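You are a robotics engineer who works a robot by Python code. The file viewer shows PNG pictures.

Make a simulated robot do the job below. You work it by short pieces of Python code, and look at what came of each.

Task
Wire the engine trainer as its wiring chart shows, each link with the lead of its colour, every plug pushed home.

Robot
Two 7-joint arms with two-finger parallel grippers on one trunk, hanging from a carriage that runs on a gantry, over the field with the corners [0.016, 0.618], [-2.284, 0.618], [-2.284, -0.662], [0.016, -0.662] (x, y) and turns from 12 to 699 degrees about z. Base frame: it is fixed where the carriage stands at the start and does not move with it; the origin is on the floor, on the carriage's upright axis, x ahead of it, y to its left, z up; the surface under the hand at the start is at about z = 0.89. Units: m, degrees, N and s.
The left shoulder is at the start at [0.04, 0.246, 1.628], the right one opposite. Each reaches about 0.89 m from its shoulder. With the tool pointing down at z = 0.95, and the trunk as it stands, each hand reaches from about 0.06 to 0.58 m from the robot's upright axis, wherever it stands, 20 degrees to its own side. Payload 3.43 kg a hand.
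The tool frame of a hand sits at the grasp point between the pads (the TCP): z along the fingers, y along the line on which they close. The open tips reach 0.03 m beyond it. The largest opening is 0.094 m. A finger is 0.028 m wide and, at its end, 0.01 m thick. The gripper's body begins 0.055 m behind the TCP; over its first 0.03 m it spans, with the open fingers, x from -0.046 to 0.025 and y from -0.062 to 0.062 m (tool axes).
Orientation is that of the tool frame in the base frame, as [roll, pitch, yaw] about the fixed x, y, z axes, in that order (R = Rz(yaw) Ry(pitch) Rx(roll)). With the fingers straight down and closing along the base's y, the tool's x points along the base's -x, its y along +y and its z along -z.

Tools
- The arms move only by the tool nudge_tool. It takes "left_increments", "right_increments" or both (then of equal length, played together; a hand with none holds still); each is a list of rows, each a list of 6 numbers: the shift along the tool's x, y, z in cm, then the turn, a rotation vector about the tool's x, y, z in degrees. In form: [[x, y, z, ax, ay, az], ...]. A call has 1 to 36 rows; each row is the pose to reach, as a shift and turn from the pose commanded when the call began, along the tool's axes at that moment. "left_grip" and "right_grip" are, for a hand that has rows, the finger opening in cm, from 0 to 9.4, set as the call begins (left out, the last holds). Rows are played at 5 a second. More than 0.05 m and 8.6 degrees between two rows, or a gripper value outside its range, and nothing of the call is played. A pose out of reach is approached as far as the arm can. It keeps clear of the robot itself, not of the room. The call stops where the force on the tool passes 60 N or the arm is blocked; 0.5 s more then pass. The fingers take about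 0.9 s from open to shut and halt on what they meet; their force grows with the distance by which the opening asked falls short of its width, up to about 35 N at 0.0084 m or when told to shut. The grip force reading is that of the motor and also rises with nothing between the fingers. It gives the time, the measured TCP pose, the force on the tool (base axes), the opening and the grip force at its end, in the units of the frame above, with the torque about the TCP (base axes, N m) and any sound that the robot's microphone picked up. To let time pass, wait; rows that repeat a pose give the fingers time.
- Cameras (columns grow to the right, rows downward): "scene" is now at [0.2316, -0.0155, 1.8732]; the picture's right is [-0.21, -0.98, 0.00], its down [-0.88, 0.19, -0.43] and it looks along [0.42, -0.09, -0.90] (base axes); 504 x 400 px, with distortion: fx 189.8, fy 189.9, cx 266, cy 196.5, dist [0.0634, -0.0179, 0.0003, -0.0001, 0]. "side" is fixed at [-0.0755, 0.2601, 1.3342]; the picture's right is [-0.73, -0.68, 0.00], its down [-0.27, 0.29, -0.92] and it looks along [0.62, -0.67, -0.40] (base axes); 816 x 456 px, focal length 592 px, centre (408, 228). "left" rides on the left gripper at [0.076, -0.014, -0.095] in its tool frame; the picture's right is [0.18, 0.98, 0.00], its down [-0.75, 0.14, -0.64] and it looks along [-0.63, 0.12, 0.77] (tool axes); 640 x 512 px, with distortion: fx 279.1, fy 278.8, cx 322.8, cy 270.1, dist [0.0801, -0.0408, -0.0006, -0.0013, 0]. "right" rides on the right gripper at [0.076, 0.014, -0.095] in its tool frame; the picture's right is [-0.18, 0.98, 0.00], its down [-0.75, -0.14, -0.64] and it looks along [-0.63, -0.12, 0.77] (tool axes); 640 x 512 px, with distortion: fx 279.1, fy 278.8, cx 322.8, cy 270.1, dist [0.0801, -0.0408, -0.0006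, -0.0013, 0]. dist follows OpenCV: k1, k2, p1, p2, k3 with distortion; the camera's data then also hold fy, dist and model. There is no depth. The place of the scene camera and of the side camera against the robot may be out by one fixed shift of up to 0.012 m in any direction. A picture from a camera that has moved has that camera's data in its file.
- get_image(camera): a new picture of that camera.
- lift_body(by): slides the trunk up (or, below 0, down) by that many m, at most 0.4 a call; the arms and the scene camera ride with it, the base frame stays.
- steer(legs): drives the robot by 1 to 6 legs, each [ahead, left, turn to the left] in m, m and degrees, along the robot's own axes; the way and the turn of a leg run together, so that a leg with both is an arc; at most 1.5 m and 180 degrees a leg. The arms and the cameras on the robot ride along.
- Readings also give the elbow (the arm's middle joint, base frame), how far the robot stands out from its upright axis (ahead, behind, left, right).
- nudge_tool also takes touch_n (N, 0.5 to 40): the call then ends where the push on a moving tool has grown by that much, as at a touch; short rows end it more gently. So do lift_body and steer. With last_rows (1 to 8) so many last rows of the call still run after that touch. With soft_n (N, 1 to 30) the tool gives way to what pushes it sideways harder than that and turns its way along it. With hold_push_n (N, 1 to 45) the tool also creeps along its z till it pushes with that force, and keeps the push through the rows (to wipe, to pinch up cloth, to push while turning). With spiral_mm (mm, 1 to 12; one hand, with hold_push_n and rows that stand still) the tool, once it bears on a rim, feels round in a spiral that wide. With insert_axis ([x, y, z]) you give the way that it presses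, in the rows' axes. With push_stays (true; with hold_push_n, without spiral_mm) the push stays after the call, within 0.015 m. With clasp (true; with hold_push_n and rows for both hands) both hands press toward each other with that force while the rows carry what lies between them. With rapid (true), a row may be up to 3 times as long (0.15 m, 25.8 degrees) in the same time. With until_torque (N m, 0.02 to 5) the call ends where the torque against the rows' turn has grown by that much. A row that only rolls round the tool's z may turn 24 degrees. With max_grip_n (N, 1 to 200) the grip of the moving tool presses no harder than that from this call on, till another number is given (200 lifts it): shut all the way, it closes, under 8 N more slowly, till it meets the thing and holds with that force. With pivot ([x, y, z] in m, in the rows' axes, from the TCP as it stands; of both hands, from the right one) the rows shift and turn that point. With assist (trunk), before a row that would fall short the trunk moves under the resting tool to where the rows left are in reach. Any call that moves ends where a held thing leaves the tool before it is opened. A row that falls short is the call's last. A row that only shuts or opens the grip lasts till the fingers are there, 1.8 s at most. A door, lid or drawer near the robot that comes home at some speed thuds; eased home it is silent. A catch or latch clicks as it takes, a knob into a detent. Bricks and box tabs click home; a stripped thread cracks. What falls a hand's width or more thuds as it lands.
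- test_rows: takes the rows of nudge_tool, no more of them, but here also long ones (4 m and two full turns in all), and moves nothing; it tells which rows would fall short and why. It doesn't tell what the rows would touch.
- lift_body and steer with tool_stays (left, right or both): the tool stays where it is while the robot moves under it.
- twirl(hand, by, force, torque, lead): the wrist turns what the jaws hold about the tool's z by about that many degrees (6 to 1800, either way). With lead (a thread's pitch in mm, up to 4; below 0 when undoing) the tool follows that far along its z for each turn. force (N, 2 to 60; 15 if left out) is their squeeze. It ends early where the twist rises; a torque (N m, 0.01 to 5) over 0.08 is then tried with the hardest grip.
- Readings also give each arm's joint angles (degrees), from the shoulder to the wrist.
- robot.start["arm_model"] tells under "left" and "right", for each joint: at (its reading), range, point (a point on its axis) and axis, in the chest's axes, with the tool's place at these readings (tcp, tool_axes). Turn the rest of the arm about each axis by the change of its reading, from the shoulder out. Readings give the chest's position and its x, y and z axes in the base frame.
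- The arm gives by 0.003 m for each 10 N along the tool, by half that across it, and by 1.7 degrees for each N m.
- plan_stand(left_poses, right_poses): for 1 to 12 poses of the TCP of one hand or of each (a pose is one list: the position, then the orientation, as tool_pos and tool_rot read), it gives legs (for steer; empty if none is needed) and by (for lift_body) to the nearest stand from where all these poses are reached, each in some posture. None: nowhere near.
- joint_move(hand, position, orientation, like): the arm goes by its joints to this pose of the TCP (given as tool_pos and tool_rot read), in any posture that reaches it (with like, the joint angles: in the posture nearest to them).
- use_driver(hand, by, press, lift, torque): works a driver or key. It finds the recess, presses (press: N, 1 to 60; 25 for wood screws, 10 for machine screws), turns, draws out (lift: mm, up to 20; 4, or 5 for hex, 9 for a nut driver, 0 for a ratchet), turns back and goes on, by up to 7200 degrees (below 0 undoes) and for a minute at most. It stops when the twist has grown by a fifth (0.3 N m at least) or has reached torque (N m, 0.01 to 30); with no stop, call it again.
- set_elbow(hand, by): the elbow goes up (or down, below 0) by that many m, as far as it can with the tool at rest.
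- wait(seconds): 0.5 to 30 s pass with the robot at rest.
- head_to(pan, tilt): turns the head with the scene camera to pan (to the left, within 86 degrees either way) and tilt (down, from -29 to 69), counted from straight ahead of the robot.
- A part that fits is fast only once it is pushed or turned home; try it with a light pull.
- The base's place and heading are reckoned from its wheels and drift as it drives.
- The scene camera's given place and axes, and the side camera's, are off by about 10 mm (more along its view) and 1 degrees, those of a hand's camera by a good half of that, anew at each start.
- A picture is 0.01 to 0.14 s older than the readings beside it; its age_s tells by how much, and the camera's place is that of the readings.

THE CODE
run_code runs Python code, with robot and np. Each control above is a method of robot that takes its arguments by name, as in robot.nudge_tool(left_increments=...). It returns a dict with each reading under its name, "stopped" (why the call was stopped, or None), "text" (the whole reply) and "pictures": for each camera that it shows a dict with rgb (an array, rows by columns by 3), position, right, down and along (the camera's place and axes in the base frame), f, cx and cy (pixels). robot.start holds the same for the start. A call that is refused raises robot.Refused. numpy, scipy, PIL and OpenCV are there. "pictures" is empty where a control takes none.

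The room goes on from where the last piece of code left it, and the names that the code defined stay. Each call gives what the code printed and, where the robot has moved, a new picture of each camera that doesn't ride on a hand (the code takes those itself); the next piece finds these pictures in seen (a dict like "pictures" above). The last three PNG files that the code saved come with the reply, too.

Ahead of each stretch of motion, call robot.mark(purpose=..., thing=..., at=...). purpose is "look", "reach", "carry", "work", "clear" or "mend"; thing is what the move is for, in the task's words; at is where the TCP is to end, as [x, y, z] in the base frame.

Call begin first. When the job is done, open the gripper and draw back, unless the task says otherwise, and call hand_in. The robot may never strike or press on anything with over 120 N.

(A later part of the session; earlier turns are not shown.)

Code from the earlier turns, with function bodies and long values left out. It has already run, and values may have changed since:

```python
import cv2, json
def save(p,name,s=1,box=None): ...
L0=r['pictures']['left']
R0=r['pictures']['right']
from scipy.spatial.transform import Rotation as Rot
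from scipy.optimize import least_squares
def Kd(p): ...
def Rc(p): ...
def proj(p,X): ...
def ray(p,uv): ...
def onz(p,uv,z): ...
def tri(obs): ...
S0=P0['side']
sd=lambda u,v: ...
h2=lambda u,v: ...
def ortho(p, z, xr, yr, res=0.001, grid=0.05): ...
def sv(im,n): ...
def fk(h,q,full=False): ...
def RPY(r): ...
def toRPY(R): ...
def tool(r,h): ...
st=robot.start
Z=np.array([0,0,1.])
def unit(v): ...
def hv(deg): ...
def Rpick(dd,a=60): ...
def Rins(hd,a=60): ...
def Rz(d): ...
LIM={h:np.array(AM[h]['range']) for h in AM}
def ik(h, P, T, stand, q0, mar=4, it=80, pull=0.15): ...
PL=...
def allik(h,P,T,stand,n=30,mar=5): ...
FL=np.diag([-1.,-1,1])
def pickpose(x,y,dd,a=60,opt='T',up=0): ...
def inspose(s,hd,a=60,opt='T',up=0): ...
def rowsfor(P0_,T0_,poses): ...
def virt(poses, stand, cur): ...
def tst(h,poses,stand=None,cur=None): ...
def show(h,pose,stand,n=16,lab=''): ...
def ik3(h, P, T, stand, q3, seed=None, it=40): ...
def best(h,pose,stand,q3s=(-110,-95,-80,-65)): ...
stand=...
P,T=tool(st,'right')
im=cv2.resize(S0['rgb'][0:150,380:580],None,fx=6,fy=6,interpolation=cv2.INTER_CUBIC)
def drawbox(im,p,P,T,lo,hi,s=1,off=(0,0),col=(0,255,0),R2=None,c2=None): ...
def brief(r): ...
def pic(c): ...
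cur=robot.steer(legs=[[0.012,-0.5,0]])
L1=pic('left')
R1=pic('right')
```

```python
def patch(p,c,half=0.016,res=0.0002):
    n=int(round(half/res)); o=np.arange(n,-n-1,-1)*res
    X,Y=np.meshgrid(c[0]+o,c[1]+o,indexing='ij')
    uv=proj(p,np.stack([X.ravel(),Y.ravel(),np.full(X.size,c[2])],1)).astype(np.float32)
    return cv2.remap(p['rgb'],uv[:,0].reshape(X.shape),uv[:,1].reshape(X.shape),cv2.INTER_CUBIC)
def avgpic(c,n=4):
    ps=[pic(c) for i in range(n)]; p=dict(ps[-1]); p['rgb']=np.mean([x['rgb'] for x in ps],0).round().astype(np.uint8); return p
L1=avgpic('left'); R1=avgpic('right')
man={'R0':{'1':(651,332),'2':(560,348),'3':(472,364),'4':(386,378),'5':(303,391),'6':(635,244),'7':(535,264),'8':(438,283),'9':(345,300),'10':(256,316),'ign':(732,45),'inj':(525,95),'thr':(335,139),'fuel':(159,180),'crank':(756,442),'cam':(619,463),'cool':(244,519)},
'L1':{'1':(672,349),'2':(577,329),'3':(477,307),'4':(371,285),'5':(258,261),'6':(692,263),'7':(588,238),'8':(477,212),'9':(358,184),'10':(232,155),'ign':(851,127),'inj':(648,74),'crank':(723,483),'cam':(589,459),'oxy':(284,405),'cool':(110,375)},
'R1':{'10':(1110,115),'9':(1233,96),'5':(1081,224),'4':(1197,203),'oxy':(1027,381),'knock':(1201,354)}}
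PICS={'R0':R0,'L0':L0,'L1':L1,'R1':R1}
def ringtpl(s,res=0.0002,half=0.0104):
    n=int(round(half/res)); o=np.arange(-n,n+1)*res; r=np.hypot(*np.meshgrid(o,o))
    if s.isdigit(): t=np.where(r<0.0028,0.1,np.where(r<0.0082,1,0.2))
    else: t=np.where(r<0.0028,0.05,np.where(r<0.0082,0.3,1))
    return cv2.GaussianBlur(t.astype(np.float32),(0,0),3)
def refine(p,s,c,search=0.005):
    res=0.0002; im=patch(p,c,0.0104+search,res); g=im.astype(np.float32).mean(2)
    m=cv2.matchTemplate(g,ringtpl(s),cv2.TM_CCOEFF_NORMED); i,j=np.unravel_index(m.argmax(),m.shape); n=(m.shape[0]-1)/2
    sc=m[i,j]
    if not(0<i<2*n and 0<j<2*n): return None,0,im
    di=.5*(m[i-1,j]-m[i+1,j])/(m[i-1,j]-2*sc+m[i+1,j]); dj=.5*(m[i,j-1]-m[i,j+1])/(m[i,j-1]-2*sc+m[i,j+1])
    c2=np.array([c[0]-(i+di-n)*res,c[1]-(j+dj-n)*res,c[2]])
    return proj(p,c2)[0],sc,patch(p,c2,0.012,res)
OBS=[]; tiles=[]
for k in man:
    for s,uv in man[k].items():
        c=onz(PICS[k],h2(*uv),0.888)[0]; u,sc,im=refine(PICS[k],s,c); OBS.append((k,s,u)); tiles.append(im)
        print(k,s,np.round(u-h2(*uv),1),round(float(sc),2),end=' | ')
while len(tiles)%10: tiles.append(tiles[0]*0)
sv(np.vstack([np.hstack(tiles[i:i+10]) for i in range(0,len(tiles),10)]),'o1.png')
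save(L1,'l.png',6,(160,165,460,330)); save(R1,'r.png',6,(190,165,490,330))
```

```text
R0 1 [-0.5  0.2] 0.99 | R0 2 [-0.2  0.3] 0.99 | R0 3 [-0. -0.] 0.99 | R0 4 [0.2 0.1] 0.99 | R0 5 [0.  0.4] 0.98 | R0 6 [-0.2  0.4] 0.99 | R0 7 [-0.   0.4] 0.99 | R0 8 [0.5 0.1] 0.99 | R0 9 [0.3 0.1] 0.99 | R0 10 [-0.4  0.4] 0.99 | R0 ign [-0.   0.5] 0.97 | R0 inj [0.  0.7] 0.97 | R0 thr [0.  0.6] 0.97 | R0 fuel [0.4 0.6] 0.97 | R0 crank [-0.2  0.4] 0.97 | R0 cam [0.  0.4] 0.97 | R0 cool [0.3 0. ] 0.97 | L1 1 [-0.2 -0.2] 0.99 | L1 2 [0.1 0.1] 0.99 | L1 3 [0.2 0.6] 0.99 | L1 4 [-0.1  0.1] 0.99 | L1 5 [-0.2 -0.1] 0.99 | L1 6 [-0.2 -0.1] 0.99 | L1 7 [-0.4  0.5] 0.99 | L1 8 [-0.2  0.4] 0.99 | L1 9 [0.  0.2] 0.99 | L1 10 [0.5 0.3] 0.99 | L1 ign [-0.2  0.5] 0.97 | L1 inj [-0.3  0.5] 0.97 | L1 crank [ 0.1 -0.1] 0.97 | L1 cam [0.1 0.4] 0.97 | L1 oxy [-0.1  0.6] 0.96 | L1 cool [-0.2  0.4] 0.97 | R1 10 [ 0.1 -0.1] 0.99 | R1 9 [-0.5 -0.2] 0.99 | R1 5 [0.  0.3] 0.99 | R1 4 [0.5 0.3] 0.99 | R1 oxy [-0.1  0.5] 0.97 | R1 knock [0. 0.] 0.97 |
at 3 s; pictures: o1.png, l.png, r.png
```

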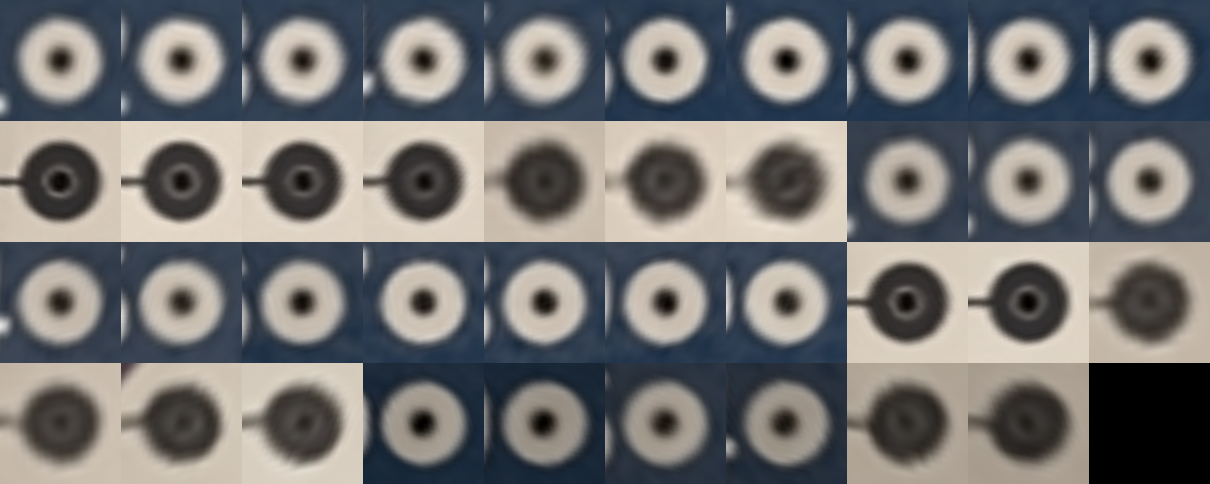

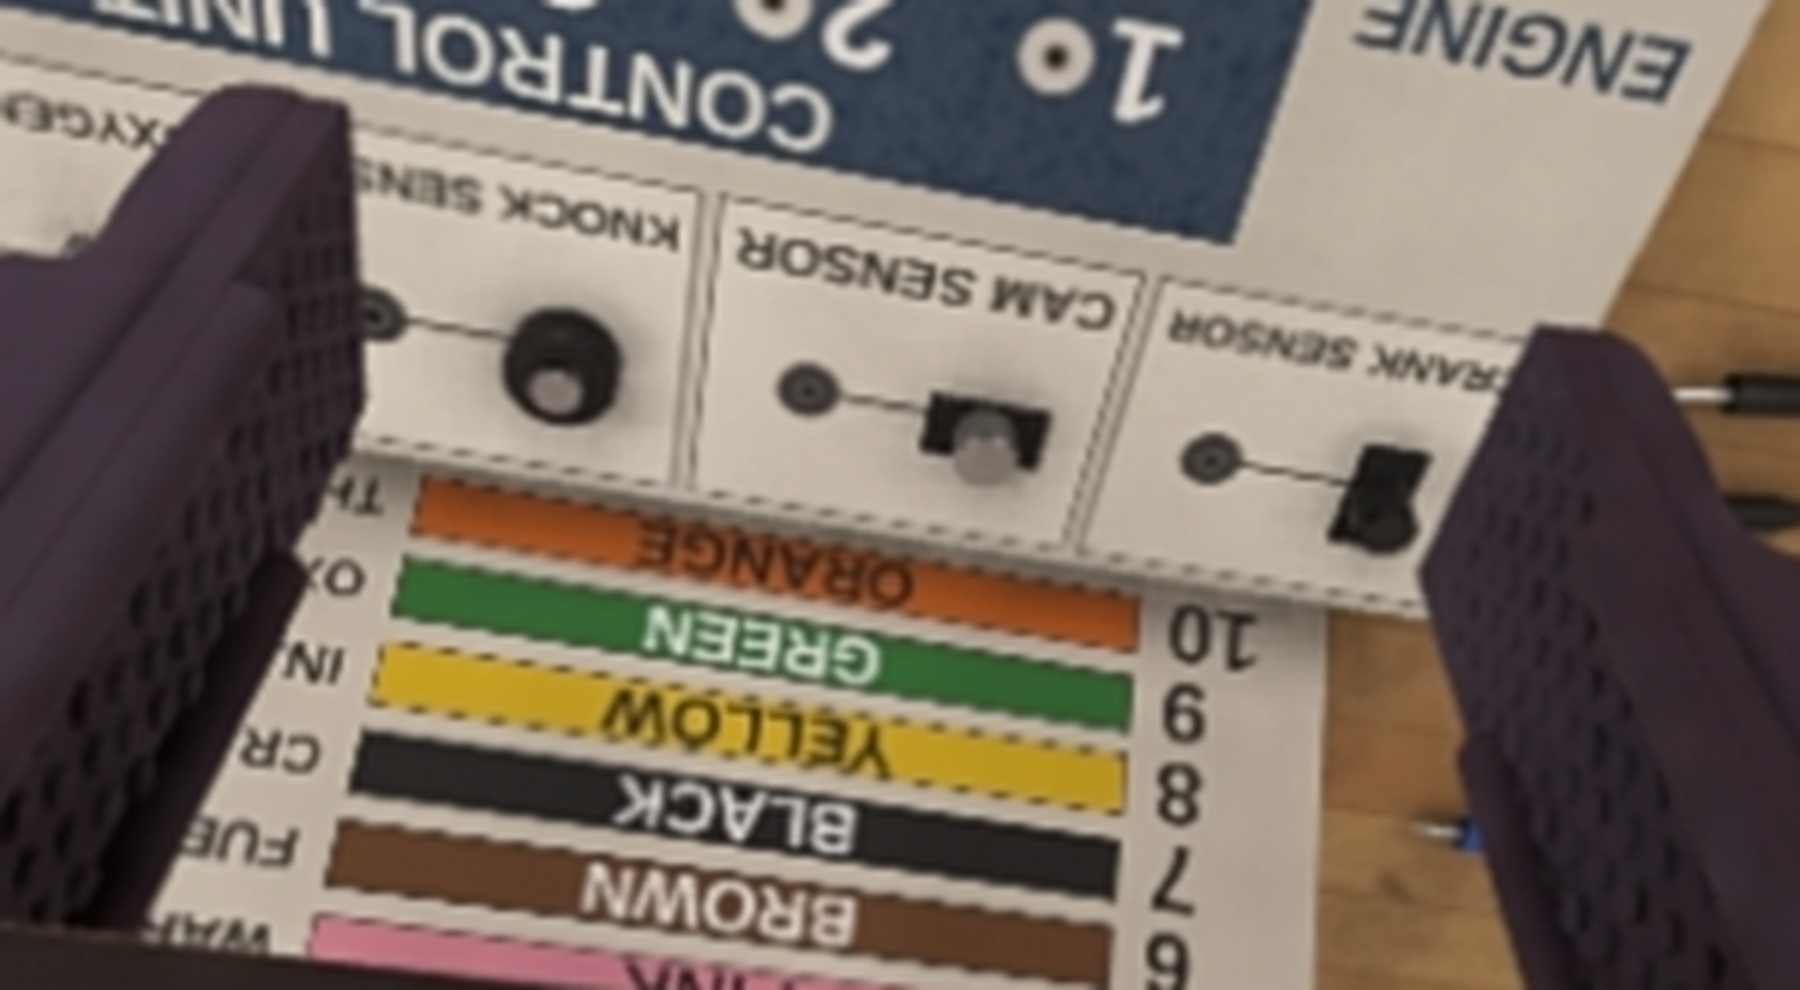

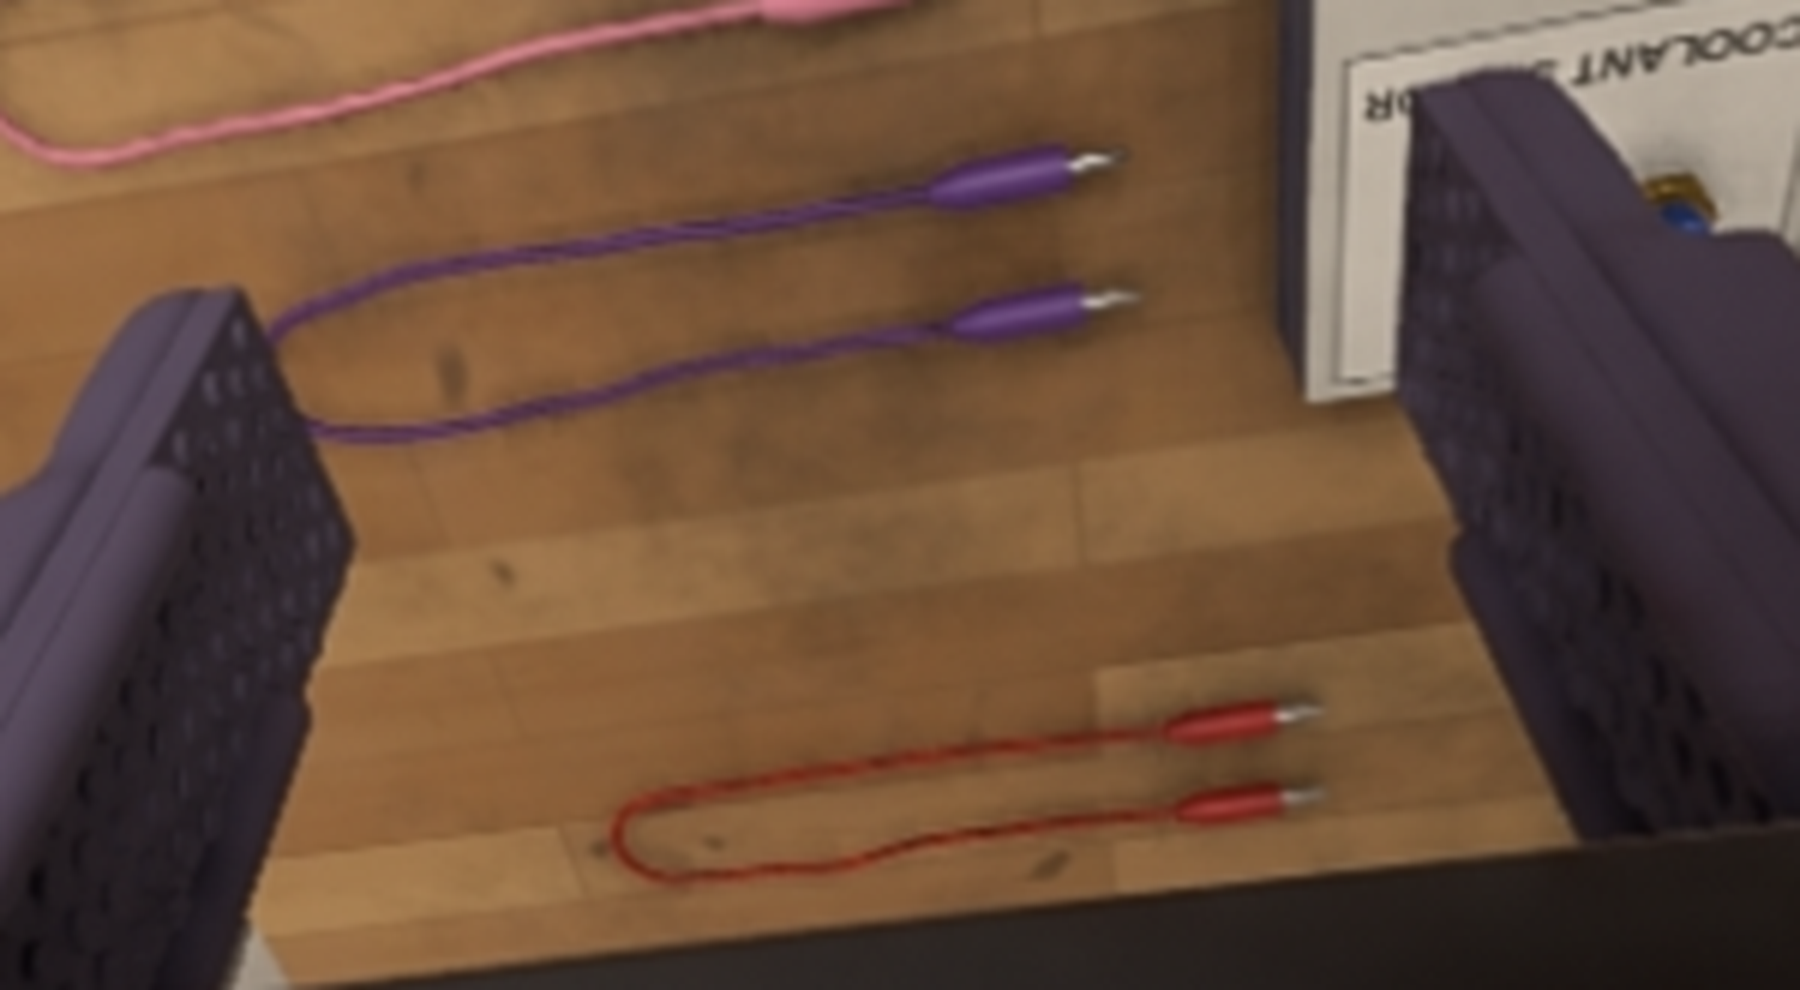

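```python
NOM={'left':(np.array([.076,-.014,-.095]),None),'right':(np.array([.076,.014,-.095]),None)}
def orth(M): u,s,vt=np.linalg.svd(M); return u@vt
Ml=orth(np.array([[0.1842,0.9829,0],[-0.7540,0.1413,-0.6415],[-0.6306,0.1182,0.7671]]).T)
Mr=orth(np.array([[-0.1842,0.9829,0],[-0.7540,-0.1413,-0.6415],[-0.6306,-0.1182,0.7671]]).T)
NOM={'left':(np.array([.076,-.014,-.095]),Ml),'right':(np.array([.076,.014,-.095]),Mr)}
def mk(p,pos,R):
    q=dict(p); q['position']=pos; q['right'],q['down'],q['along']=R.T; return q
def c6(u,v,o): return np.array([o[0]+(u+.5)/6-.5,o[1]+(v+.5)/6-.5])
FING={'left':[((1,-1),c6(345,103,(160,165))),((-1,-1),c6(365,405,(160,165))),((1,1),c6(1537,326,(160,165))),((-1,1),c6(1420,572,(160,165)))],
'right':[((1,-1),c6(240,287,(190,165))),((-1,-1),c6(356,543,(190,165))),((1,1),c6(1413,88,(190,165))),((-1,1),c6(1398,385,(190,165)))]}
def toolof(p,h):
    T=Rc(p)@NOM[h][1].T; return p['position']-T@NOM[h][0],T
def avgpose(p,h,r):
    P1,T1=toolof(p,h); P2,T2=tool(r,h)
    T=orth(T1+T2); P=(P1+P2)/2
    return P,T
VIEW={}
def addview(k,p,h,r,standid): VIEW[k]=dict(p=p,h=h,pose=avgpose(p,h,r),s=standid)
addview('L0',L0,'left',st,0); addview('R0',R0,'right',st,0); addview('L1',L1,'left',cur,1); addview('R1',R1,'right',cur,1)
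TIPOBS=[('L0','y1',h2(148,51)),('L0','y2',h2(168,133)),('L0','br1',h2(251,236)),('L0','br2',h2(272,303)),('L0','k1',h2(218,355)),
('R0','y1',h2(986,53)),('R0','y2',h2(975,137)),('R0','br1',h2(1016,215)),('R0','br2',h2(1005,281)),('R0','k1',h2(923,362)),
('L1','y1',h2(1024,233)),('L1','y2',h2(987,295)),('L1','br1',h2(991,371)),('L1','br2',h2(963,421)),('L1','w1',h2(1072,31)),('L1','w2',h2(1041,120))]
BACK=['crank','cam','knock','oxy','cool']; FRONT=['ign','inj','thr','fuel','warn']
def sockloc(s,g):
    # g: pitchCU, drow, pitchC, xback, xfront, yC
    if s.isdigit(): i=int(s)-1; return np.array([-(i//5)*g[1],-(i%5-2)*g[0],0])
    if s in BACK: return np.array([g[3],g[5]-(BACK.index(s)-2)*g[2],0])
    return np.array([g[4],g[5]-(FRONT.index(s)-2)*g[2],0])
EXTRA=[]  # functions of the solution giving further residuals
def BA(verbose=True):
    stands=sorted({v['s'] for v in VIEW.values()}); tips=sorted({t for _,t,_ in TIPOBS}); views=list(VIEW)
    blocks=[('left',np.zeros(6)),('right',np.zeros(6)),('g',np.array([.0625,.052,.107,.096,-.129,-.025])),('pan',np.array([.535,-.539,.888,0])),('fin',np.array([.014,.03,0])),('ztip',np.array([.86]))]
    blocks+=[(('s',s),np.zeros(3)) for s in stands]+[(('v',k),np.zeros(6)) for k in views]
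    for t in tips:
        k,_,uv=[o for o in TIPOBS if o[1]==t][0]; blocks.append((('t',t),onz(VIEW[k]['p'],uv,.86)[0,:2]))
    x0=np.concatenate([b[1] for b in blocks]); idx={}; n=0
    for k,b in blocks: idx[k]=slice(n,n+len(b)); n+=len(b)
    def un(x): return {k:x[s] for k,s in idx.items()}
    byview={k:[(s,u) for kk,s,u in OBS if kk==k] for k in views}
    def res(x,det=False):
        u=un(x); out=[]; D={}
        ext={h:(NOM[h][0]+u[h][:3],Rot.from_rotvec(u[h][3:]).as_matrix()@NOM[h][1]) for h in NOM}
        for h in NOM:
            out+=[u[h][:3]/.004,u[h][3:]/.01]
            cam=mk(L0,*ext[h]); X=np.array([[a*u['fin'][0],b*(.047+u['fin'][2]),u['fin'][1]] for (a,b),_ in FING[h]])
            e=proj(cam,X)-np.array([f[1] for f in FING[h]]); D['fing'+h]=e; out.append(e.ravel()/0.7)
        out.append((u['fin']-[.014,.03,0])/[.001,.001,.0005])
        Rp=Rz(np.degrees(u['pan'][3]))
        for i,s in enumerate(stands):
            out.append(u[('s',s)]/[1e-5,1e-5,1e-5] if i==0 else (u[('s',s)]-u[('s',stands[i-1])])/[.004,.004,.005])
        for k in views:
            v=VIEW[k]; P,T=v['pose']; d=u[('v',k)]; out.append(d/[.0006,.0006,.0006,.001,.001,.001])
            P=P+d[:3]; T=Rot.from_rotvec(d[3:]).as_matrix()@T
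            so=u[('s',v['s'])]; Rs=Rz(np.degrees(so[2])); c0=np.array([.5,-.54,0]); P=Rs@(P-c0)+c0+[so[0],so[1],0]; T=Rs@T
            cam=mk(v['p'],P+T@ext[v['h']][0],T@ext[v['h']][1])
            if byview[k]:
                X=np.array([sockloc(s,u['g']) for s,_ in byview[k]])@Rp.T+u['pan'][:3]
                e=proj(cam,X)-np.array([o for _,o in byview[k]]); D[k]=e; out.append(e.ravel()/0.2)
            tt=[(t,uv) for kk,t,uv in TIPOBS if kk==k]
            if tt:
                e=proj(cam,np.array([[*u[('t',t)],u['ztip'][0]] for t,_ in tt]))-np.array([o for _,o in tt]); D[k+'tips']=e; out.append(e.ravel()/0.8)
        for f in EXTRA: out.append(np.atleast_1d(f(u)))
        return (D,ext) if det else np.concatenate(out)
    s=least_squares(res,x0,x_scale=1e-3,loss='soft_l1',f_scale=2.5); u=un(s.x); D,ext=res(s.x,True)
    sd_=un(np.sqrt(np.diag(np.linalg.pinv(s.jac.T@s.jac))))
    if verbose:
        for k in['left','right','g','pan','fin','ztip']+[('s',x) for x in stands]: print(k,u[k],'+-',sd_[k])
        print({k:round(float(np.sqrt((e**2).mean())),2) for k,e in D.items()})
    return u,ext
U,EXT=BA()
for k in U:
    if k[0]=='t': print(k,U[k])
```

```text
left [-0.0013  0.0028  0.0034 -0.0015 -0.0169 -0.0086] +- [0.0008 0.0003 0.0015 0.0015 0.0024 0.002 ]
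right [-0.0037 -0.0019 -0.0004  0.0103 -0.0035 -0.0014] +- [0.0008 0.0003 0.0015 0.0013 0.0018 0.002 ]
g [ 0.062   0.0519  0.1059  0.0956 -0.1279 -0.0239] +- [0.0002 0.0002 0.0003 0.0003 0.0003 0.0001]
pan [ 0.5386 -0.5421  0.8873 -0.0011] +- [0.0012 0.0008 0.0019 0.0022]
fin [0.0134 0.0298 0.0003] +- [0.0002 0.001  0.0005]
ztip [0.8529] +- [0.002]
('s', 0) [-0.  0.  0.] +- [0. 0. 0.]
('s', 1) [ 0.0004  0.0009 -0.0009] +- [0.0011 0.0011 0.0019]
{'fingleft': 0.28, 'fingright': 0.21, 'L0tips': 0.17, 'R0': 0.05, 'R0tips': 0.4, 'L1': 0.06, 'L1tips': 0.45, 'R1': 0.03}
('t', 'br1') [ 0.5242 -0.1834]
('t', 'br2') [ 0.5642 -0.1806]
('t', 'k1') [ 0.6106 -0.2263]
('t', 'w1') [ 0.3516 -0.2491]
('t', 'w2') [ 0.3888 -0.2418]
('t', 'y1') [ 0.4401 -0.2162]
('t', 'y2') [ 0.4775 -0.2161]
at 3 s; pictures: none, as the robot has not moved
```

```python
from scipy.optimize import minimize
from scipy.ndimage import map_coordinates, gaussian_filter
SID=1
def cal(p,h,r=None):
    P,T=toolof(p,h) if r is None else avgpose(p,h,r)
    return mk(p,P+T@EXT[h][0],T@EXT[h][1])
def s2w(X,s):
    so=U[('s',s)]; c0=np.array([.5,-.54,0]); return (np.asarray(X)-c0)@Rz(np.degrees(so[2])).T+c0+[so[0],so[1],0]
def w2s(X,s):
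    so=U[('s',s)]; c0=np.array([.5,-.54,0]); return (np.asarray(X)-c0-[so[0],so[1],0])@Rz(np.degrees(so[2]))+c0
def sockw(s): return Rz(np.degrees(U['pan'][3]))@sockloc(s,U['g'])+U['pan'][:3]
def sock(s): return w2s(sockw(s),SID)
DIM=dict(pin=0.016,rp=0.002,L=0.028,r=0.006,tap=0.010,rt=0.003)
TH=np.linspace(0,2*np.pi,24,endpoint=False)
def hullpts(p,S,d,rings):
    a=unit(np.cross(d,Z if abs(d[2])<.9 else [1,0,0])); b=np.cross(d,a)
    X=np.vstack([S+s*d+r*(np.outer(np.cos(TH),a)+np.outer(np.sin(TH),b)) for s,r in rings])
    uv=proj(p,X).astype(np.float32); return cv2.convexHull(uv)[:,0]
def outline(p,S,d,D=None):
    D=D or DIM
    return hullpts(p,S,d,[(0,D['r']),(-D['L'],D['r']),(-D['L']-D['tap'],D['rt'])]),hullpts(p,S,d,[(0,D['rp']),(D['pin']-.001,D['rp']),(D['pin'],D['rp']/2)])
def samp(H,n=80):
    H=np.vstack([H,H[:1]]); l=np.r_[0,np.cumsum(np.linalg.norm(np.diff(H,axis=0),axis=1))]
    t=np.linspace(0,l[-1],n,endpoint=False); f=lambda t:np.stack([np.interp(t%l[-1],l,H[:,0]),np.interp(t%l[-1],l,H[:,1])],1)
    q=f(t); tg=f(t+.7)-f(t-.7); nr=np.stack([tg[:,1],-tg[:,0]],1); nr/=np.linalg.norm(nr,axis=1,keepdims=True)+1e-9
    return q,nr
def edge(p,img,S,d,D=None,w=0.8):
    H,Hp=outline(p,S,d,D); q,nr=samp(H); q2,n2=samp(Hp,24)
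    q=np.vstack([q,q2]); nr=np.vstack([nr,n2]); wt=np.r_[np.ones(80),np.full(24,.6)]
    a=(q+w*nr).astype(np.float32); b=(q-w*nr).astype(np.float32)
    A=np.stack([map_coordinates(img[...,c],[a[:,1],a[:,0]],order=1,mode='nearest')-map_coordinates(img[...,c],[b[:,1],b[:,0]],order=1,mode='nearest') for c in range(3)],1)
    return float((np.linalg.norm(A,axis=1)**.7*wt).mean())
def feat(p):
    f=p['rgb'].astype(np.float32); l=np.log(f+12); m=l.mean(2,keepdims=True); return (l-m)*2.0+m*0.7
def fitplug(ps,x,y,dd,z=None,span=0.004):
    z=z or ZA; ps=ps if isinstance(ps,list) else [ps]; ims=[gaussian_filter(feat(p),(.5,.5,0)) for p in ps]
    f=lambda v,w=.8:-sum(edge(p,im,np.array([v[0]/1000,v[1]/1000,z]),hv(v[2]),w=w) for p,im in zip(ps,ims))
    g=[(x*1000+a,y*1000+b,dd+c) for a in np.linspace(-1,1,7)*span*1000 for b in np.linspace(-1,1,7)*span*1000 for c in(-6,0,6)]
    g.sort(key=lambda v:f(v,1.2)); bs=None
    for v in g[:3]:
        s=minimize(f,v,method='Nelder-Mead',options=dict(initial_simplex=np.array(v)+np.vstack([np.zeros(3),np.diag([1,1,2.])]),xatol=.03,fatol=1e-5))
        if bs is None or s.fun<bs.fun: bs=s
    return np.array([bs.x[0]/1000,bs.x[1]/1000,bs.x[2]])
def over(p,plugs,half=40,s=4,ctr=None):
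    c=proj(p,plugs[0][0]-0.011*plugs[0][1] if ctr is None else ctr)[0]; o=np.round(c).astype(int)-half
    M=np.array([[s,0,-(o[0])*s+(s-1)/2],[0,s,-(o[1])*s+(s-1)/2]],float)
    im=cv2.warpAffine(p['rgb'],M,(2*half*s,2*half*s),flags=cv2.INTER_CUBIC)
    for S,d in plugs:
        for H in outline(p,S,d):
            q,_=samp(H,50)
            for u in (q-o)*s+(s-1)/2: cv2.circle(im,tuple(np.round(u).astype(int)),1,(0,255,255),-1)
    return im
ZA=0.853; ZT=0.847; ZP=0.8873
cL1=cal(L1,'left',cur); cR1=cal(R1,'right',cur)
PLUG={}; tiles=[]
def init2(p,tip,tail):
    a,b=onz(p,[h2(*tip),h2(*tail)],ZA); d=unit(a-b); S=a-0.016*d; return S[0],S[1],np.degrees(np.arctan2(d[1],d[0]))
for n,p,tip,tail in[('white0',cL1,(1072,31),(1162,59)),('white1',cL1,(1041,120),(1132,135)),('yellow0',cL1,(1024,233),(1100,250)),('yellow1',cL1,(987,295),(1066,297)),('brown0',cL1,(991,371),(1060,378)),('brown1',cL1,(963,421),(1027,424)),('black0',cL1,(878,461),(942,463)),
  ('green0',cR1,(656,131),(573,159)),('green1',cR1,(681,177),(603,211)),('pink0',cR1,(697,256),(619,272)),('pink1',cR1,(705,317),(634,330)),('purple0',cR1,(752,384),(690,394)),('purple1',cR1,(759,430),(696,439)),('red0',cR1,(821,567),(768,573)),('red1',cR1,(822,595),(772,601))]:
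    v=fitplug(p,*init2(p,tip,tail),span=.002); PLUG[n]=v; print(n,v); tiles.append(over(p,[(np.array([v[0],v[1],ZA]),hv(v[2]))],30,5))
sv(np.vstack([np.hstack(tiles[i:i+5]) for i in range(0,15,5)]),'o1.png')
```

```text
white0 [  0.3496  -0.2355 -90.3214]
white1 [  0.3859  -0.2285 -87.3335]
yellow0 [  0.4398  -0.2001 -93.3819]
yellow1 [  0.4738  -0.202  -81.5245]
brown0 [  0.5222  -0.1697 -86.2831]
brown1 [  0.5622  -0.1672 -85.9814]
black0 [  0.6078  -0.2122 -80.6794]
green0 [ 0.4537 -0.9146 95.445 ]
green1 [  0.4791  -0.9041 101.1191]
pink0 [ 0.5204 -0.8997 92.2364]
pink1 [ 0.5602 -0.8984 92.1877]
purple0 [ 0.6153 -0.8653 91.9824]
purple1 [ 0.6554 -0.8642 91.3637]
red0 [ 0.8198 -0.8134 91.9521]
red1 [ 0.8594 -0.8115 91.1334]
at 3 s; pictures: o1.png
```

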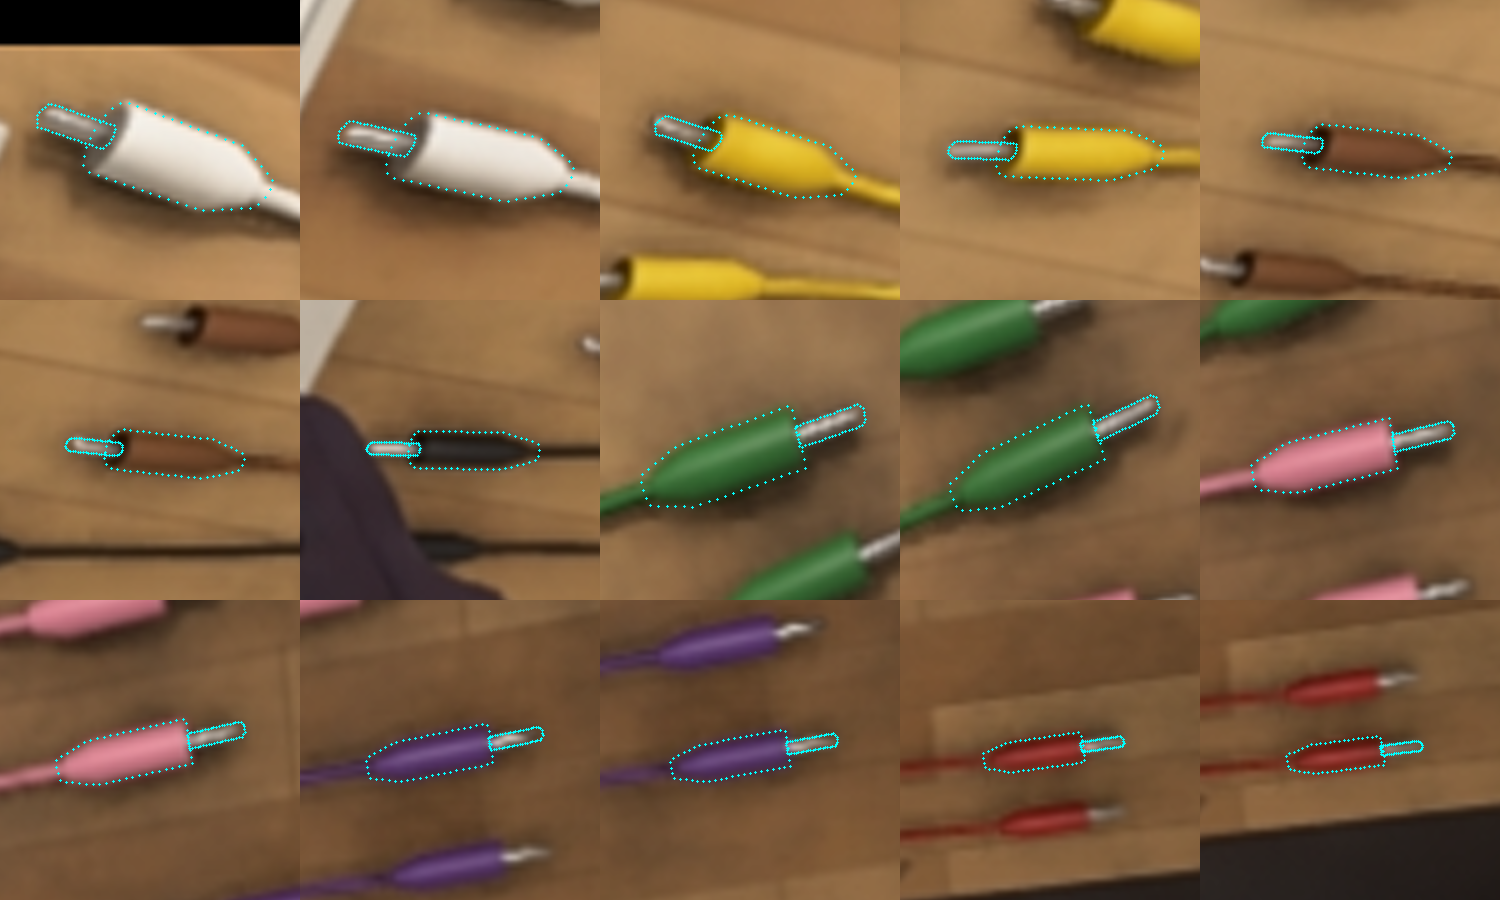

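```python
C1T=np.array([0.0134,0,0.0298]); A0=50; BK=0.021
def grasp(v,a=None,up=0,back=None,clr=0.0005):
    a=a or A0; T=Rpick(v[2],a)@FL; c=np.array([v[0],v[1],ZT+clr+up])-(back or BK)*hv(v[2])
    return c-T@C1T,T
def standof(r):
    c=r['chest position']; ax=r['chest axes'][0]; return (c[0],c[1],c[2],float(np.degrees(np.arctan2(ax[1],ax[0]))))
def fkw(h,q,stand):
    P,T,pts,ax=fk(h,q,True); C=Rz(stand[3]); o=np.array(stand[:3]); return C@P+o,C@T,pts@C.T+o
s0=standof(cur); sL=(s0[0],s0[1],s0[2]-.25,s0[3])
pre=grasp(PLUG['white1'],up=.06)
for q3 in(-65,-80,-95): print(ik3('left',*pre,sL,q3)[:2], ik3('left',*grasp(PLUG['white1']),sL,q3)[:2])
obsR=(np.array([.50,-.77,1.0]),Rpick(90,35)@FL)
for q3 in(-65,-80,-95): print(ik3('right',*obsR,sL,q3)[:2])
qLt=ik3('left',*pre,sL,-80)[0]; qRt=ik3('right',*obsR,sL,-80)[0]
for h,qt in(('left',qLt),('right',qRt)):
    q0=np.array(cur[h+'_joint angles'])
    for t in np.linspace(0,1,6):
        P,T,pts=fkw(h,q0+(qt-q0)*t,s0); print(h,P,pts[3])
```

```text
(array([ 32.0801,  72.5617, -65.    ,  96.4512, -44.3505,  29.6675,  19.4723]), np.float64(39.6495445546557)) (array([ 28.6425,  65.2018, -65.    ,  85.899 , -44.7417,  29.789 ,  12.3918]), np.float64(39.25825116244939))
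(array([ 43.5128,  73.8906, -80.    ,  97.1721, -38.394 ,  31.3351,  22.4585]), np.float64(45.60604932406774)) (array([ 38.5969,  66.9433, -80.    ,  87.1106, -36.6676,  32.2862,  17.1501]), np.float64(47.33242633379593))
(array([ 55.2521,  74.2669, -95.    ,  97.7534, -32.7911,  32.6351,  25.3034]), np.float64(46.24655816997439)) (array([ 48.9475,  67.4908, -95.    ,  88.0443, -28.8505,  34.1139,  21.7844]), np.float64(52.0))
(array([ 54.4831,  56.9019, -65.    ,  88.5851, -68.3339,  13.2315,  25.9337]), np.float64(15.666095382451758))
(array([ 64.2625,  58.8883, -80.    ,  90.1998, -60.6914,  17.7522,  29.6447]), np.float64(23.30863927651849))
(array([ 74.4348,  59.4698, -95.    ,  91.6096, -53.0369,  21.47  ,  33.5576]), np.float64(30.963055443524695))
left [ 0.4726 -0.4513  1.1566] [ 0.1448 -0.3033  1.3032]
left [ 0.5641 -0.4246  1.1744] [ 0.1779 -0.2147  1.3142]
left [ 0.5938 -0.4104  1.1863] [ 0.1993 -0.1282  1.3493]
left [ 0.5626 -0.3722  1.1743] [ 0.2025 -0.0498  1.404 ]
left [ 0.4864 -0.2927  1.163 ] [0.1831 0.0145 1.4709]
left [ 0.3842 -0.1933  1.1869] [0.1398 0.0595 1.5412]
right [ 0.4915 -0.9071  1.1649] [ 0.1537 -0.8055  1.3069]
right [ 0.652  -0.891   1.2841] [ 0.2059 -0.8536  1.3413]
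right [ 0.7354 -0.7917  1.3765] [ 0.2428 -0.9     1.3877]
right [ 0.7212 -0.6966  1.3718] [ 0.2613 -0.9445  1.4408]
right [ 0.6327 -0.6914  1.3002] [ 0.2597 -0.9862  1.4952]
right [ 0.5  -0.77  1.25] [ 0.2381 -1.0236  1.5446]
at 3 s; pictures: none, as the robot has not moved
```

```python
def L_(x): return [float(v) for v in x]
def jm(h,pose,like):
    global cur
    cur=robot.joint_move(hand=h,position=L_(pose[0]),orientation=L_(toRPY(pose[1])),like=L_(like)); CMD[h]=(pose[0].copy(),pose[1].copy()); return cur
CMD={}
up=np.array([0,0,.25])
robot.mark(purpose='clear',thing='right hand above the bench',at=L_(obsR[0]+up))
qRt=ik3('right',*obsR,sL,-88)[0]
jm('right',(obsR[0]+up,obsR[1]),qRt); brief(cur)
robot.mark(purpose='reach',thing='white lead, first plug',at=L_(pre[0]))
jm('left',(pre[0]+up,pre[1]),qLt); brief(cur)
L2=avgpic('left',3); R2=avgpic('right',3); r2=cur
save(L2,'l.png',1.5); save(R2,'r.png',1.5)
```

```text
t 7.3 stopped: None
  left [0.4732, -0.4516, 1.158] [-179.9, 0.0, -179.8] F [0.3, -1.1, -0.8] gap 0.0939 0.1 q [11.1, -5.7, -23.1, 89.4, -3.9, -101.9, 27.5]
  right [0.5001, -0.7705, 1.2505] [-179.8, 35.0, -89.9] F [0.6, 0.3, -0.5] gap 0.0938 0.0 q [67.6, 59.2, -85.1, 90.7, -58.0, 18.9, 30.9]
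  base [0.016, -0.5019, 0.1] [0.0127, -0.5043, 1.6272]
t 11.0 stopped: None
  left [0.3858, -0.1945, 1.1868] [-179.8, 49.8, 92.9] F [0.6, -0.3, 0.7] gap 0.0939 0.1 q [40.1, 73.5, -75.8, 96.9, -39.9, 30.5, 21.8]
  right [0.5, -0.7705, 1.2505] [-179.8, 35.0, -89.9] F [0.2, -1.2, -0.5] gap 0.0938 0.0 q [67.5, 59.1, -85.1, 90.6, -58.0, 18.9, 30.8]
  base [0.016, -0.5019, 0.1] [0.0127, -0.5047, 1.6288]
at 11 s; pictures: scene, side, l.png, r.png
```

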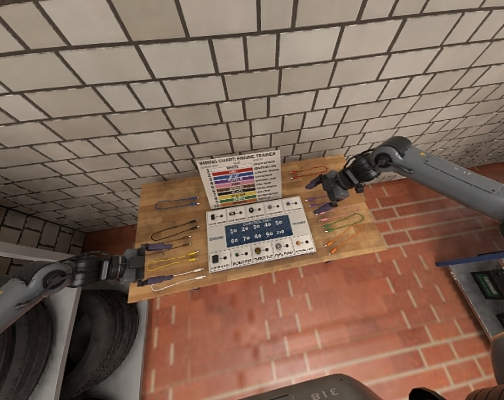

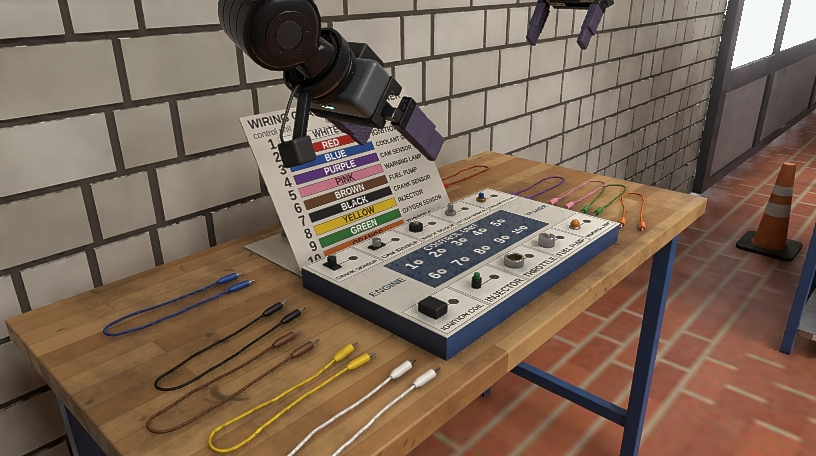

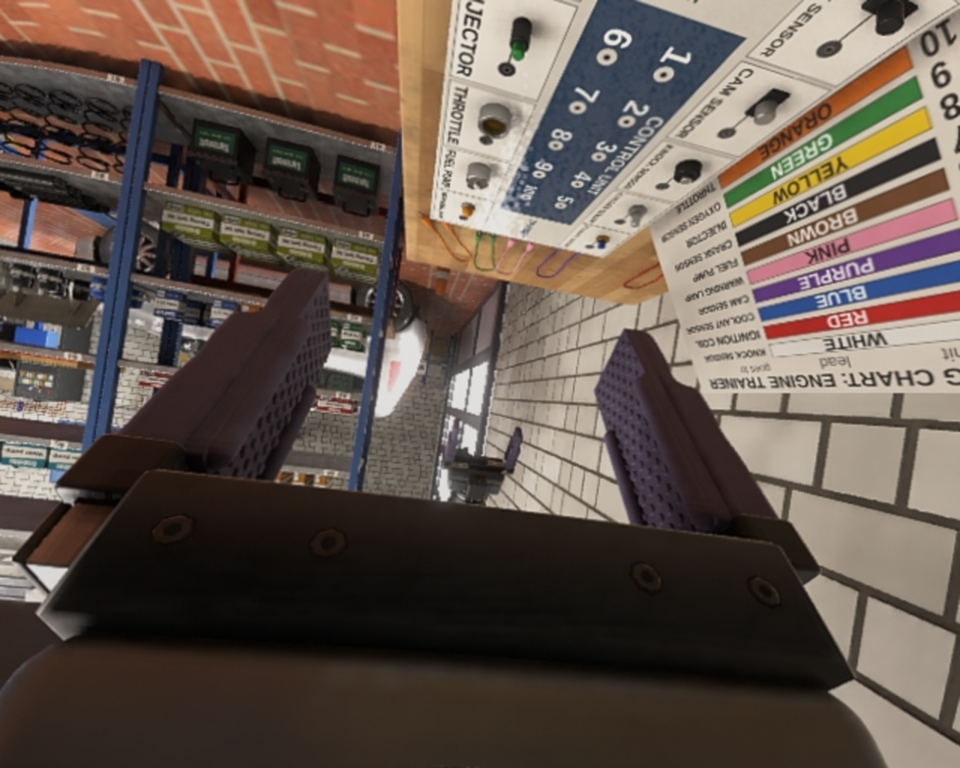

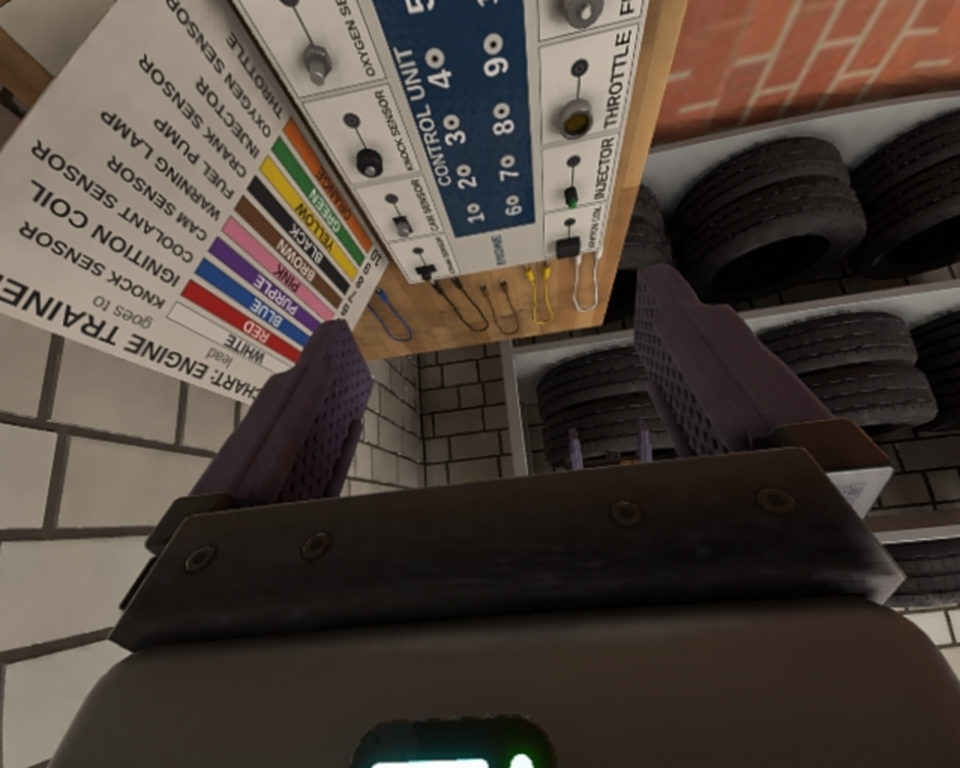

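```python
ALLS=[str(i) for i in range(1,11)]+BACK+FRONT
DONE={}
def detect(k,p,h,r,thr=0.93,search=0.005,add=True,mind=0):
    c=cal(p,h,r); got=[]
    for s in ALLS:
        if s in DONE: continue
        X=sock(s); v=unit(X-c['position'])
        if v@c['along']<0.55 or -v[2]<0.42: continue
        uv=proj(c,X)[0]
        if not(8<uv[0]<632 and 8<uv[1]<340): continue
        u,sc,im=refine(c,s,X,search)
        if u is not None and sc>thr: got.append((s,u,onz(c,u,X[2])[0]-X,sc))
    if add and got:
        addview(k,p,h,r,SID); OBS[:]=[o for o in OBS if o[0]!=k]+[(k,s,u) for s,u,_,_ in got]
    print(k,[(s,np.round(e[:2]*1000,1).tolist()) for s,u,e,sc in got])
    return got
detect('L2',L2,'left',r2); detect('R2',R2,'right',r2)
U,EXT=BA()
S2=seen['side']
P,T=tool(r2,'left')
im=cv2.resize(S2['rgb'][20:190,240:470],None,fx=6,fy=6,interpolation=cv2.INTER_CUBIC)
off=(240-3,20-9)
drawbox(im,S2,P,T,(-.046,-.062,-.085),(.025,.062,-.055),6,off)
drawbox(im,S2,P,T,(-.0134,.047,-.055),(.0134,.057,.03),6,off)
drawbox(im,S2,P,T,(-.0115,-.0115,-.023),(.0115,.0115,0),6,off,(255,255,0),NOM['left'][1],NOM['left'][0])
sv(im,'s.png')
```

```text
L2 [('1', [1.0, -4.1]), ('2', [0.9, -4.6]), ('6', [0.6, -4.1]), ('7', [0.5, -4.5]), ('crank', [1.9, -3.8]), ('cam', [1.7, -4.5]), ('inj', [0.0, -4.3])]
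R2 [('4', [0.8, 4.5]), ('9', [0.4, 4.6]), ('knock', [1.5, 4.7]), ('thr', [0.0, 4.6])]
left [-0.0002  0.0027  0.0015 -0.0017 -0.0178 -0.0085] +- [0.0006 0.0003 0.0009 0.0012 0.0016 0.0015]
right [-0.0027 -0.0018 -0.0026  0.0094 -0.0031 -0.0007] +- [0.0005 0.0003 0.0009 0.0011 0.0015 0.0015]
g [ 0.0619  0.0519  0.1059  0.0957 -0.1278 -0.0239] +- [0.0001 0.0001 0.0002 0.0002 0.0002 0.0001]
pan [ 0.5374 -0.5418  0.89   -0.0018] +- [0.0008 0.0007 0.0007 0.0018]
fin [0.0135 0.0294 0.0009] +- [0.0002 0.0009 0.0003]
ztip [0.8555] +- [0.0014]
('s', 0) [-0.  0. -0.] +- [0. 0. 0.]
('s', 1) [-0.0001  0.0009 -0.0012] +- [0.0009 0.0008 0.0016]
{'fingleft': 0.29, 'fingright': 0.19, 'L0tips': 0.17, 'R0': 0.06, 'R0tips': 0.4, 'L1': 0.05, 'L1tips': 0.45, 'R1': 0.04, 'L2': 0.03, 'R2': 0.06}
at 11 s; pictures: s.png
```

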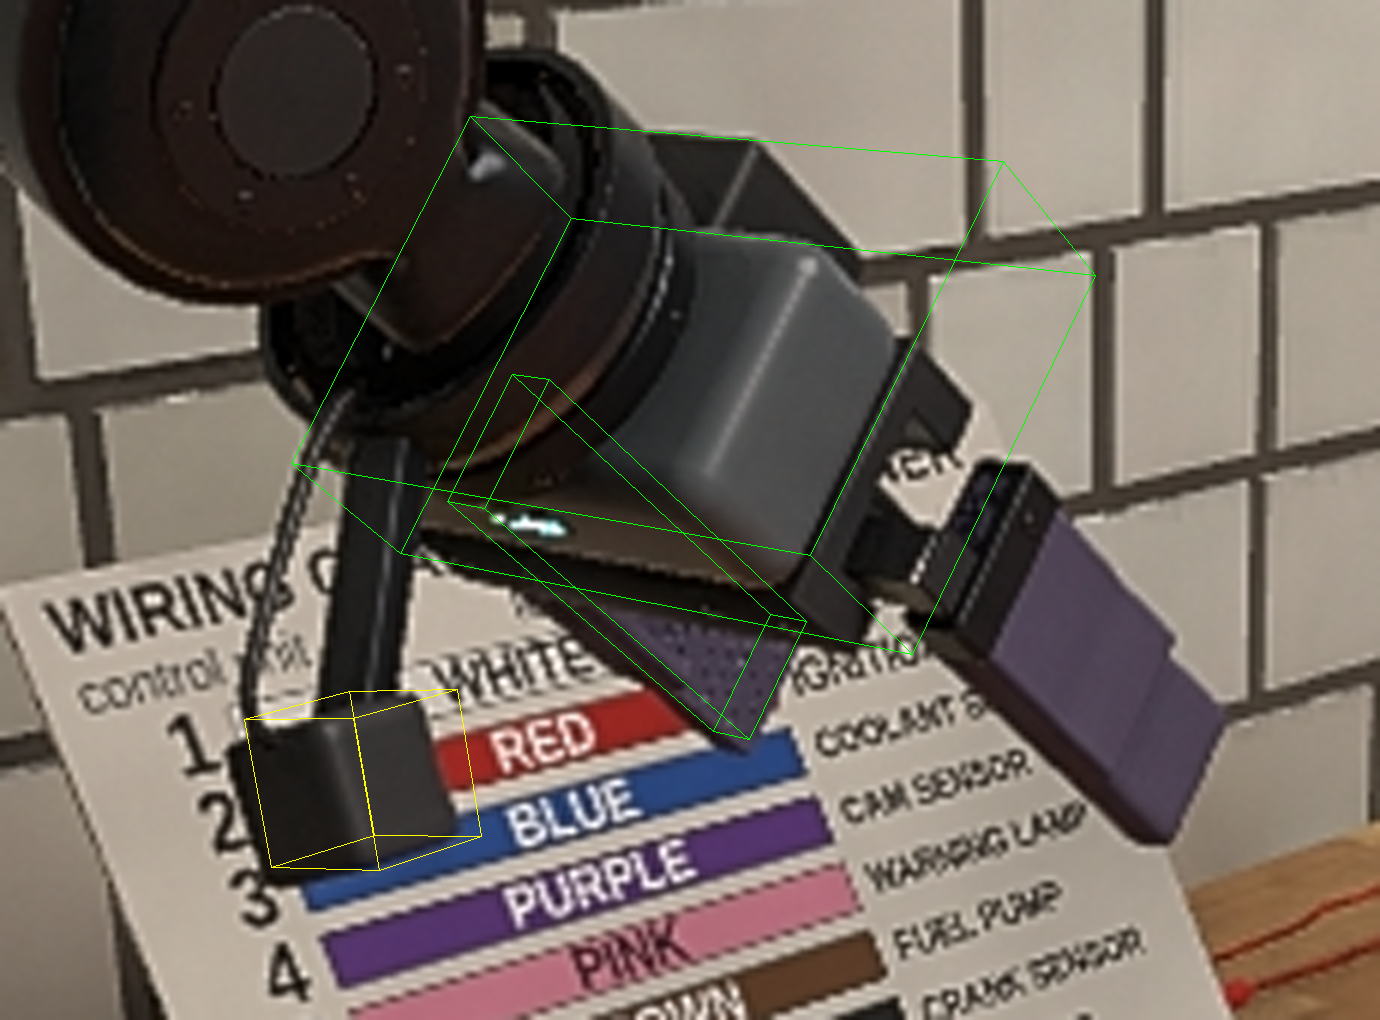

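```python
ZT=0.850; ZA=0.856; ZP=0.890
def refit(p,n,span=.002):
    v=fitplug(p,*PLUG[n],span=span); print(n,v,'shift mm',np.round((v-PLUG[n])*[1000,1000,1],1)); PLUG[n]=v; return v
cL1=mk(L1,VIEW['L1']['pose'][0]+VIEW['L1']['pose'][1]@EXT['left'][0],VIEW['L1']['pose'][1]@EXT['left'][1])
cR1=mk(R1,VIEW['R1']['pose'][0]+VIEW['R1']['pose'][1]@EXT['right'][0],VIEW['R1']['pose'][1]@EXT['right'][1])
for n in list(PLUG): refit(cL1 if PLUG[n][1]>-.5 else cR1,n,.003)
cur=robot.lift_body(by=-0.25); brief(cur)
for h in CMD: CMD[h]=(CMD[h][0]-up,CMD[h][1])
L3=avgpic('left',3); R3=avgpic('right',3)
cL3=cal(L3,'left',cur)
def SD(v): return (np.array([v[0],v[1],ZA]),hv(v[2]))
v=fitplug(cL3,*PLUG['white1']); print(v,v-PLUG['white1'])
sv(np.hstack([over(cL3,[SD(PLUG['white1']),SD(PLUG['white0'])],80,4),over(cL3,[SD(v)],80,4)]),'o1.png')
save(L3,'l.png',1.5); save(R3,'r.png',1.5)
```

```text
white0 [  0.3491  -0.2363 -90.2908] shift mm [-0.6 -0.8  0. ]
white1 [  0.3852  -0.2293 -87.3421] shift mm [-0.7 -0.7 -0. ]
yellow0 [  0.439   -0.2008 -93.3469] shift mm [-0.8 -0.8  0. ]
yellow1 [  0.473   -0.2027 -81.4915] shift mm [-0.9 -0.8  0. ]
brown0 [  0.5212  -0.1705 -86.2563] shift mm [-1.  -0.8  0. ]
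brown1 [  0.5611  -0.168  -86.0017] shift mm [-1.1 -0.8 -0. ]
black0 [  0.6066  -0.2128 -80.6351] shift mm [-1.2 -0.6  0. ]
green0 [ 0.4525 -0.9141 95.367 ] shift mm [-1.2  0.6 -0.1]
green1 [  0.4779  -0.9036 101.0522] shift mm [-1.3  0.5 -0.1]
pink0 [ 0.519  -0.8992 92.2526] shift mm [-1.4  0.5  0. ]
pink1 [ 0.5588 -0.898  92.0963] shift mm [-1.4  0.4 -0.1]
purple0 [ 0.6138 -0.865  91.9092] shift mm [-1.5  0.3 -0.1]
purple1 [ 0.6538 -0.8639 91.349 ] shift mm [-1.6  0.3 -0. ]
red0 [ 0.8179 -0.8134 91.8106] shift mm [-2.  -0.  -0.1]
red1 [ 0.8574 -0.8115 90.92  ] shift mm [-2.   0.  -0.2]
t 14.8 stopped: None
  left [0.3845, -0.193, 0.9379] [-179.8, 49.8, 92.9] F [-0.4, -1.2, 0.5] gap 0.0939 0.1 q [40.8, 73.6, -76.7, 97.0, -39.7, 30.6, 21.9]
  right [0.5001, -0.77, 1.0002] [-179.9, 35.0, -89.9] F [-0.9, 0.6, 0.2] gap 0.0938 0.0 q [67.9, 59.2, -85.7, 90.6, -57.8, 19.1, 30.9]
  base [0.016, -0.5019, 0.1] [0.0118, -0.5032, 1.3794]
[  0.3857  -0.2255 -87.5085] [ 0.0005  0.0038 -0.1664]
at 15 s; pictures: scene, side, o1.png, l.png, r.png
```

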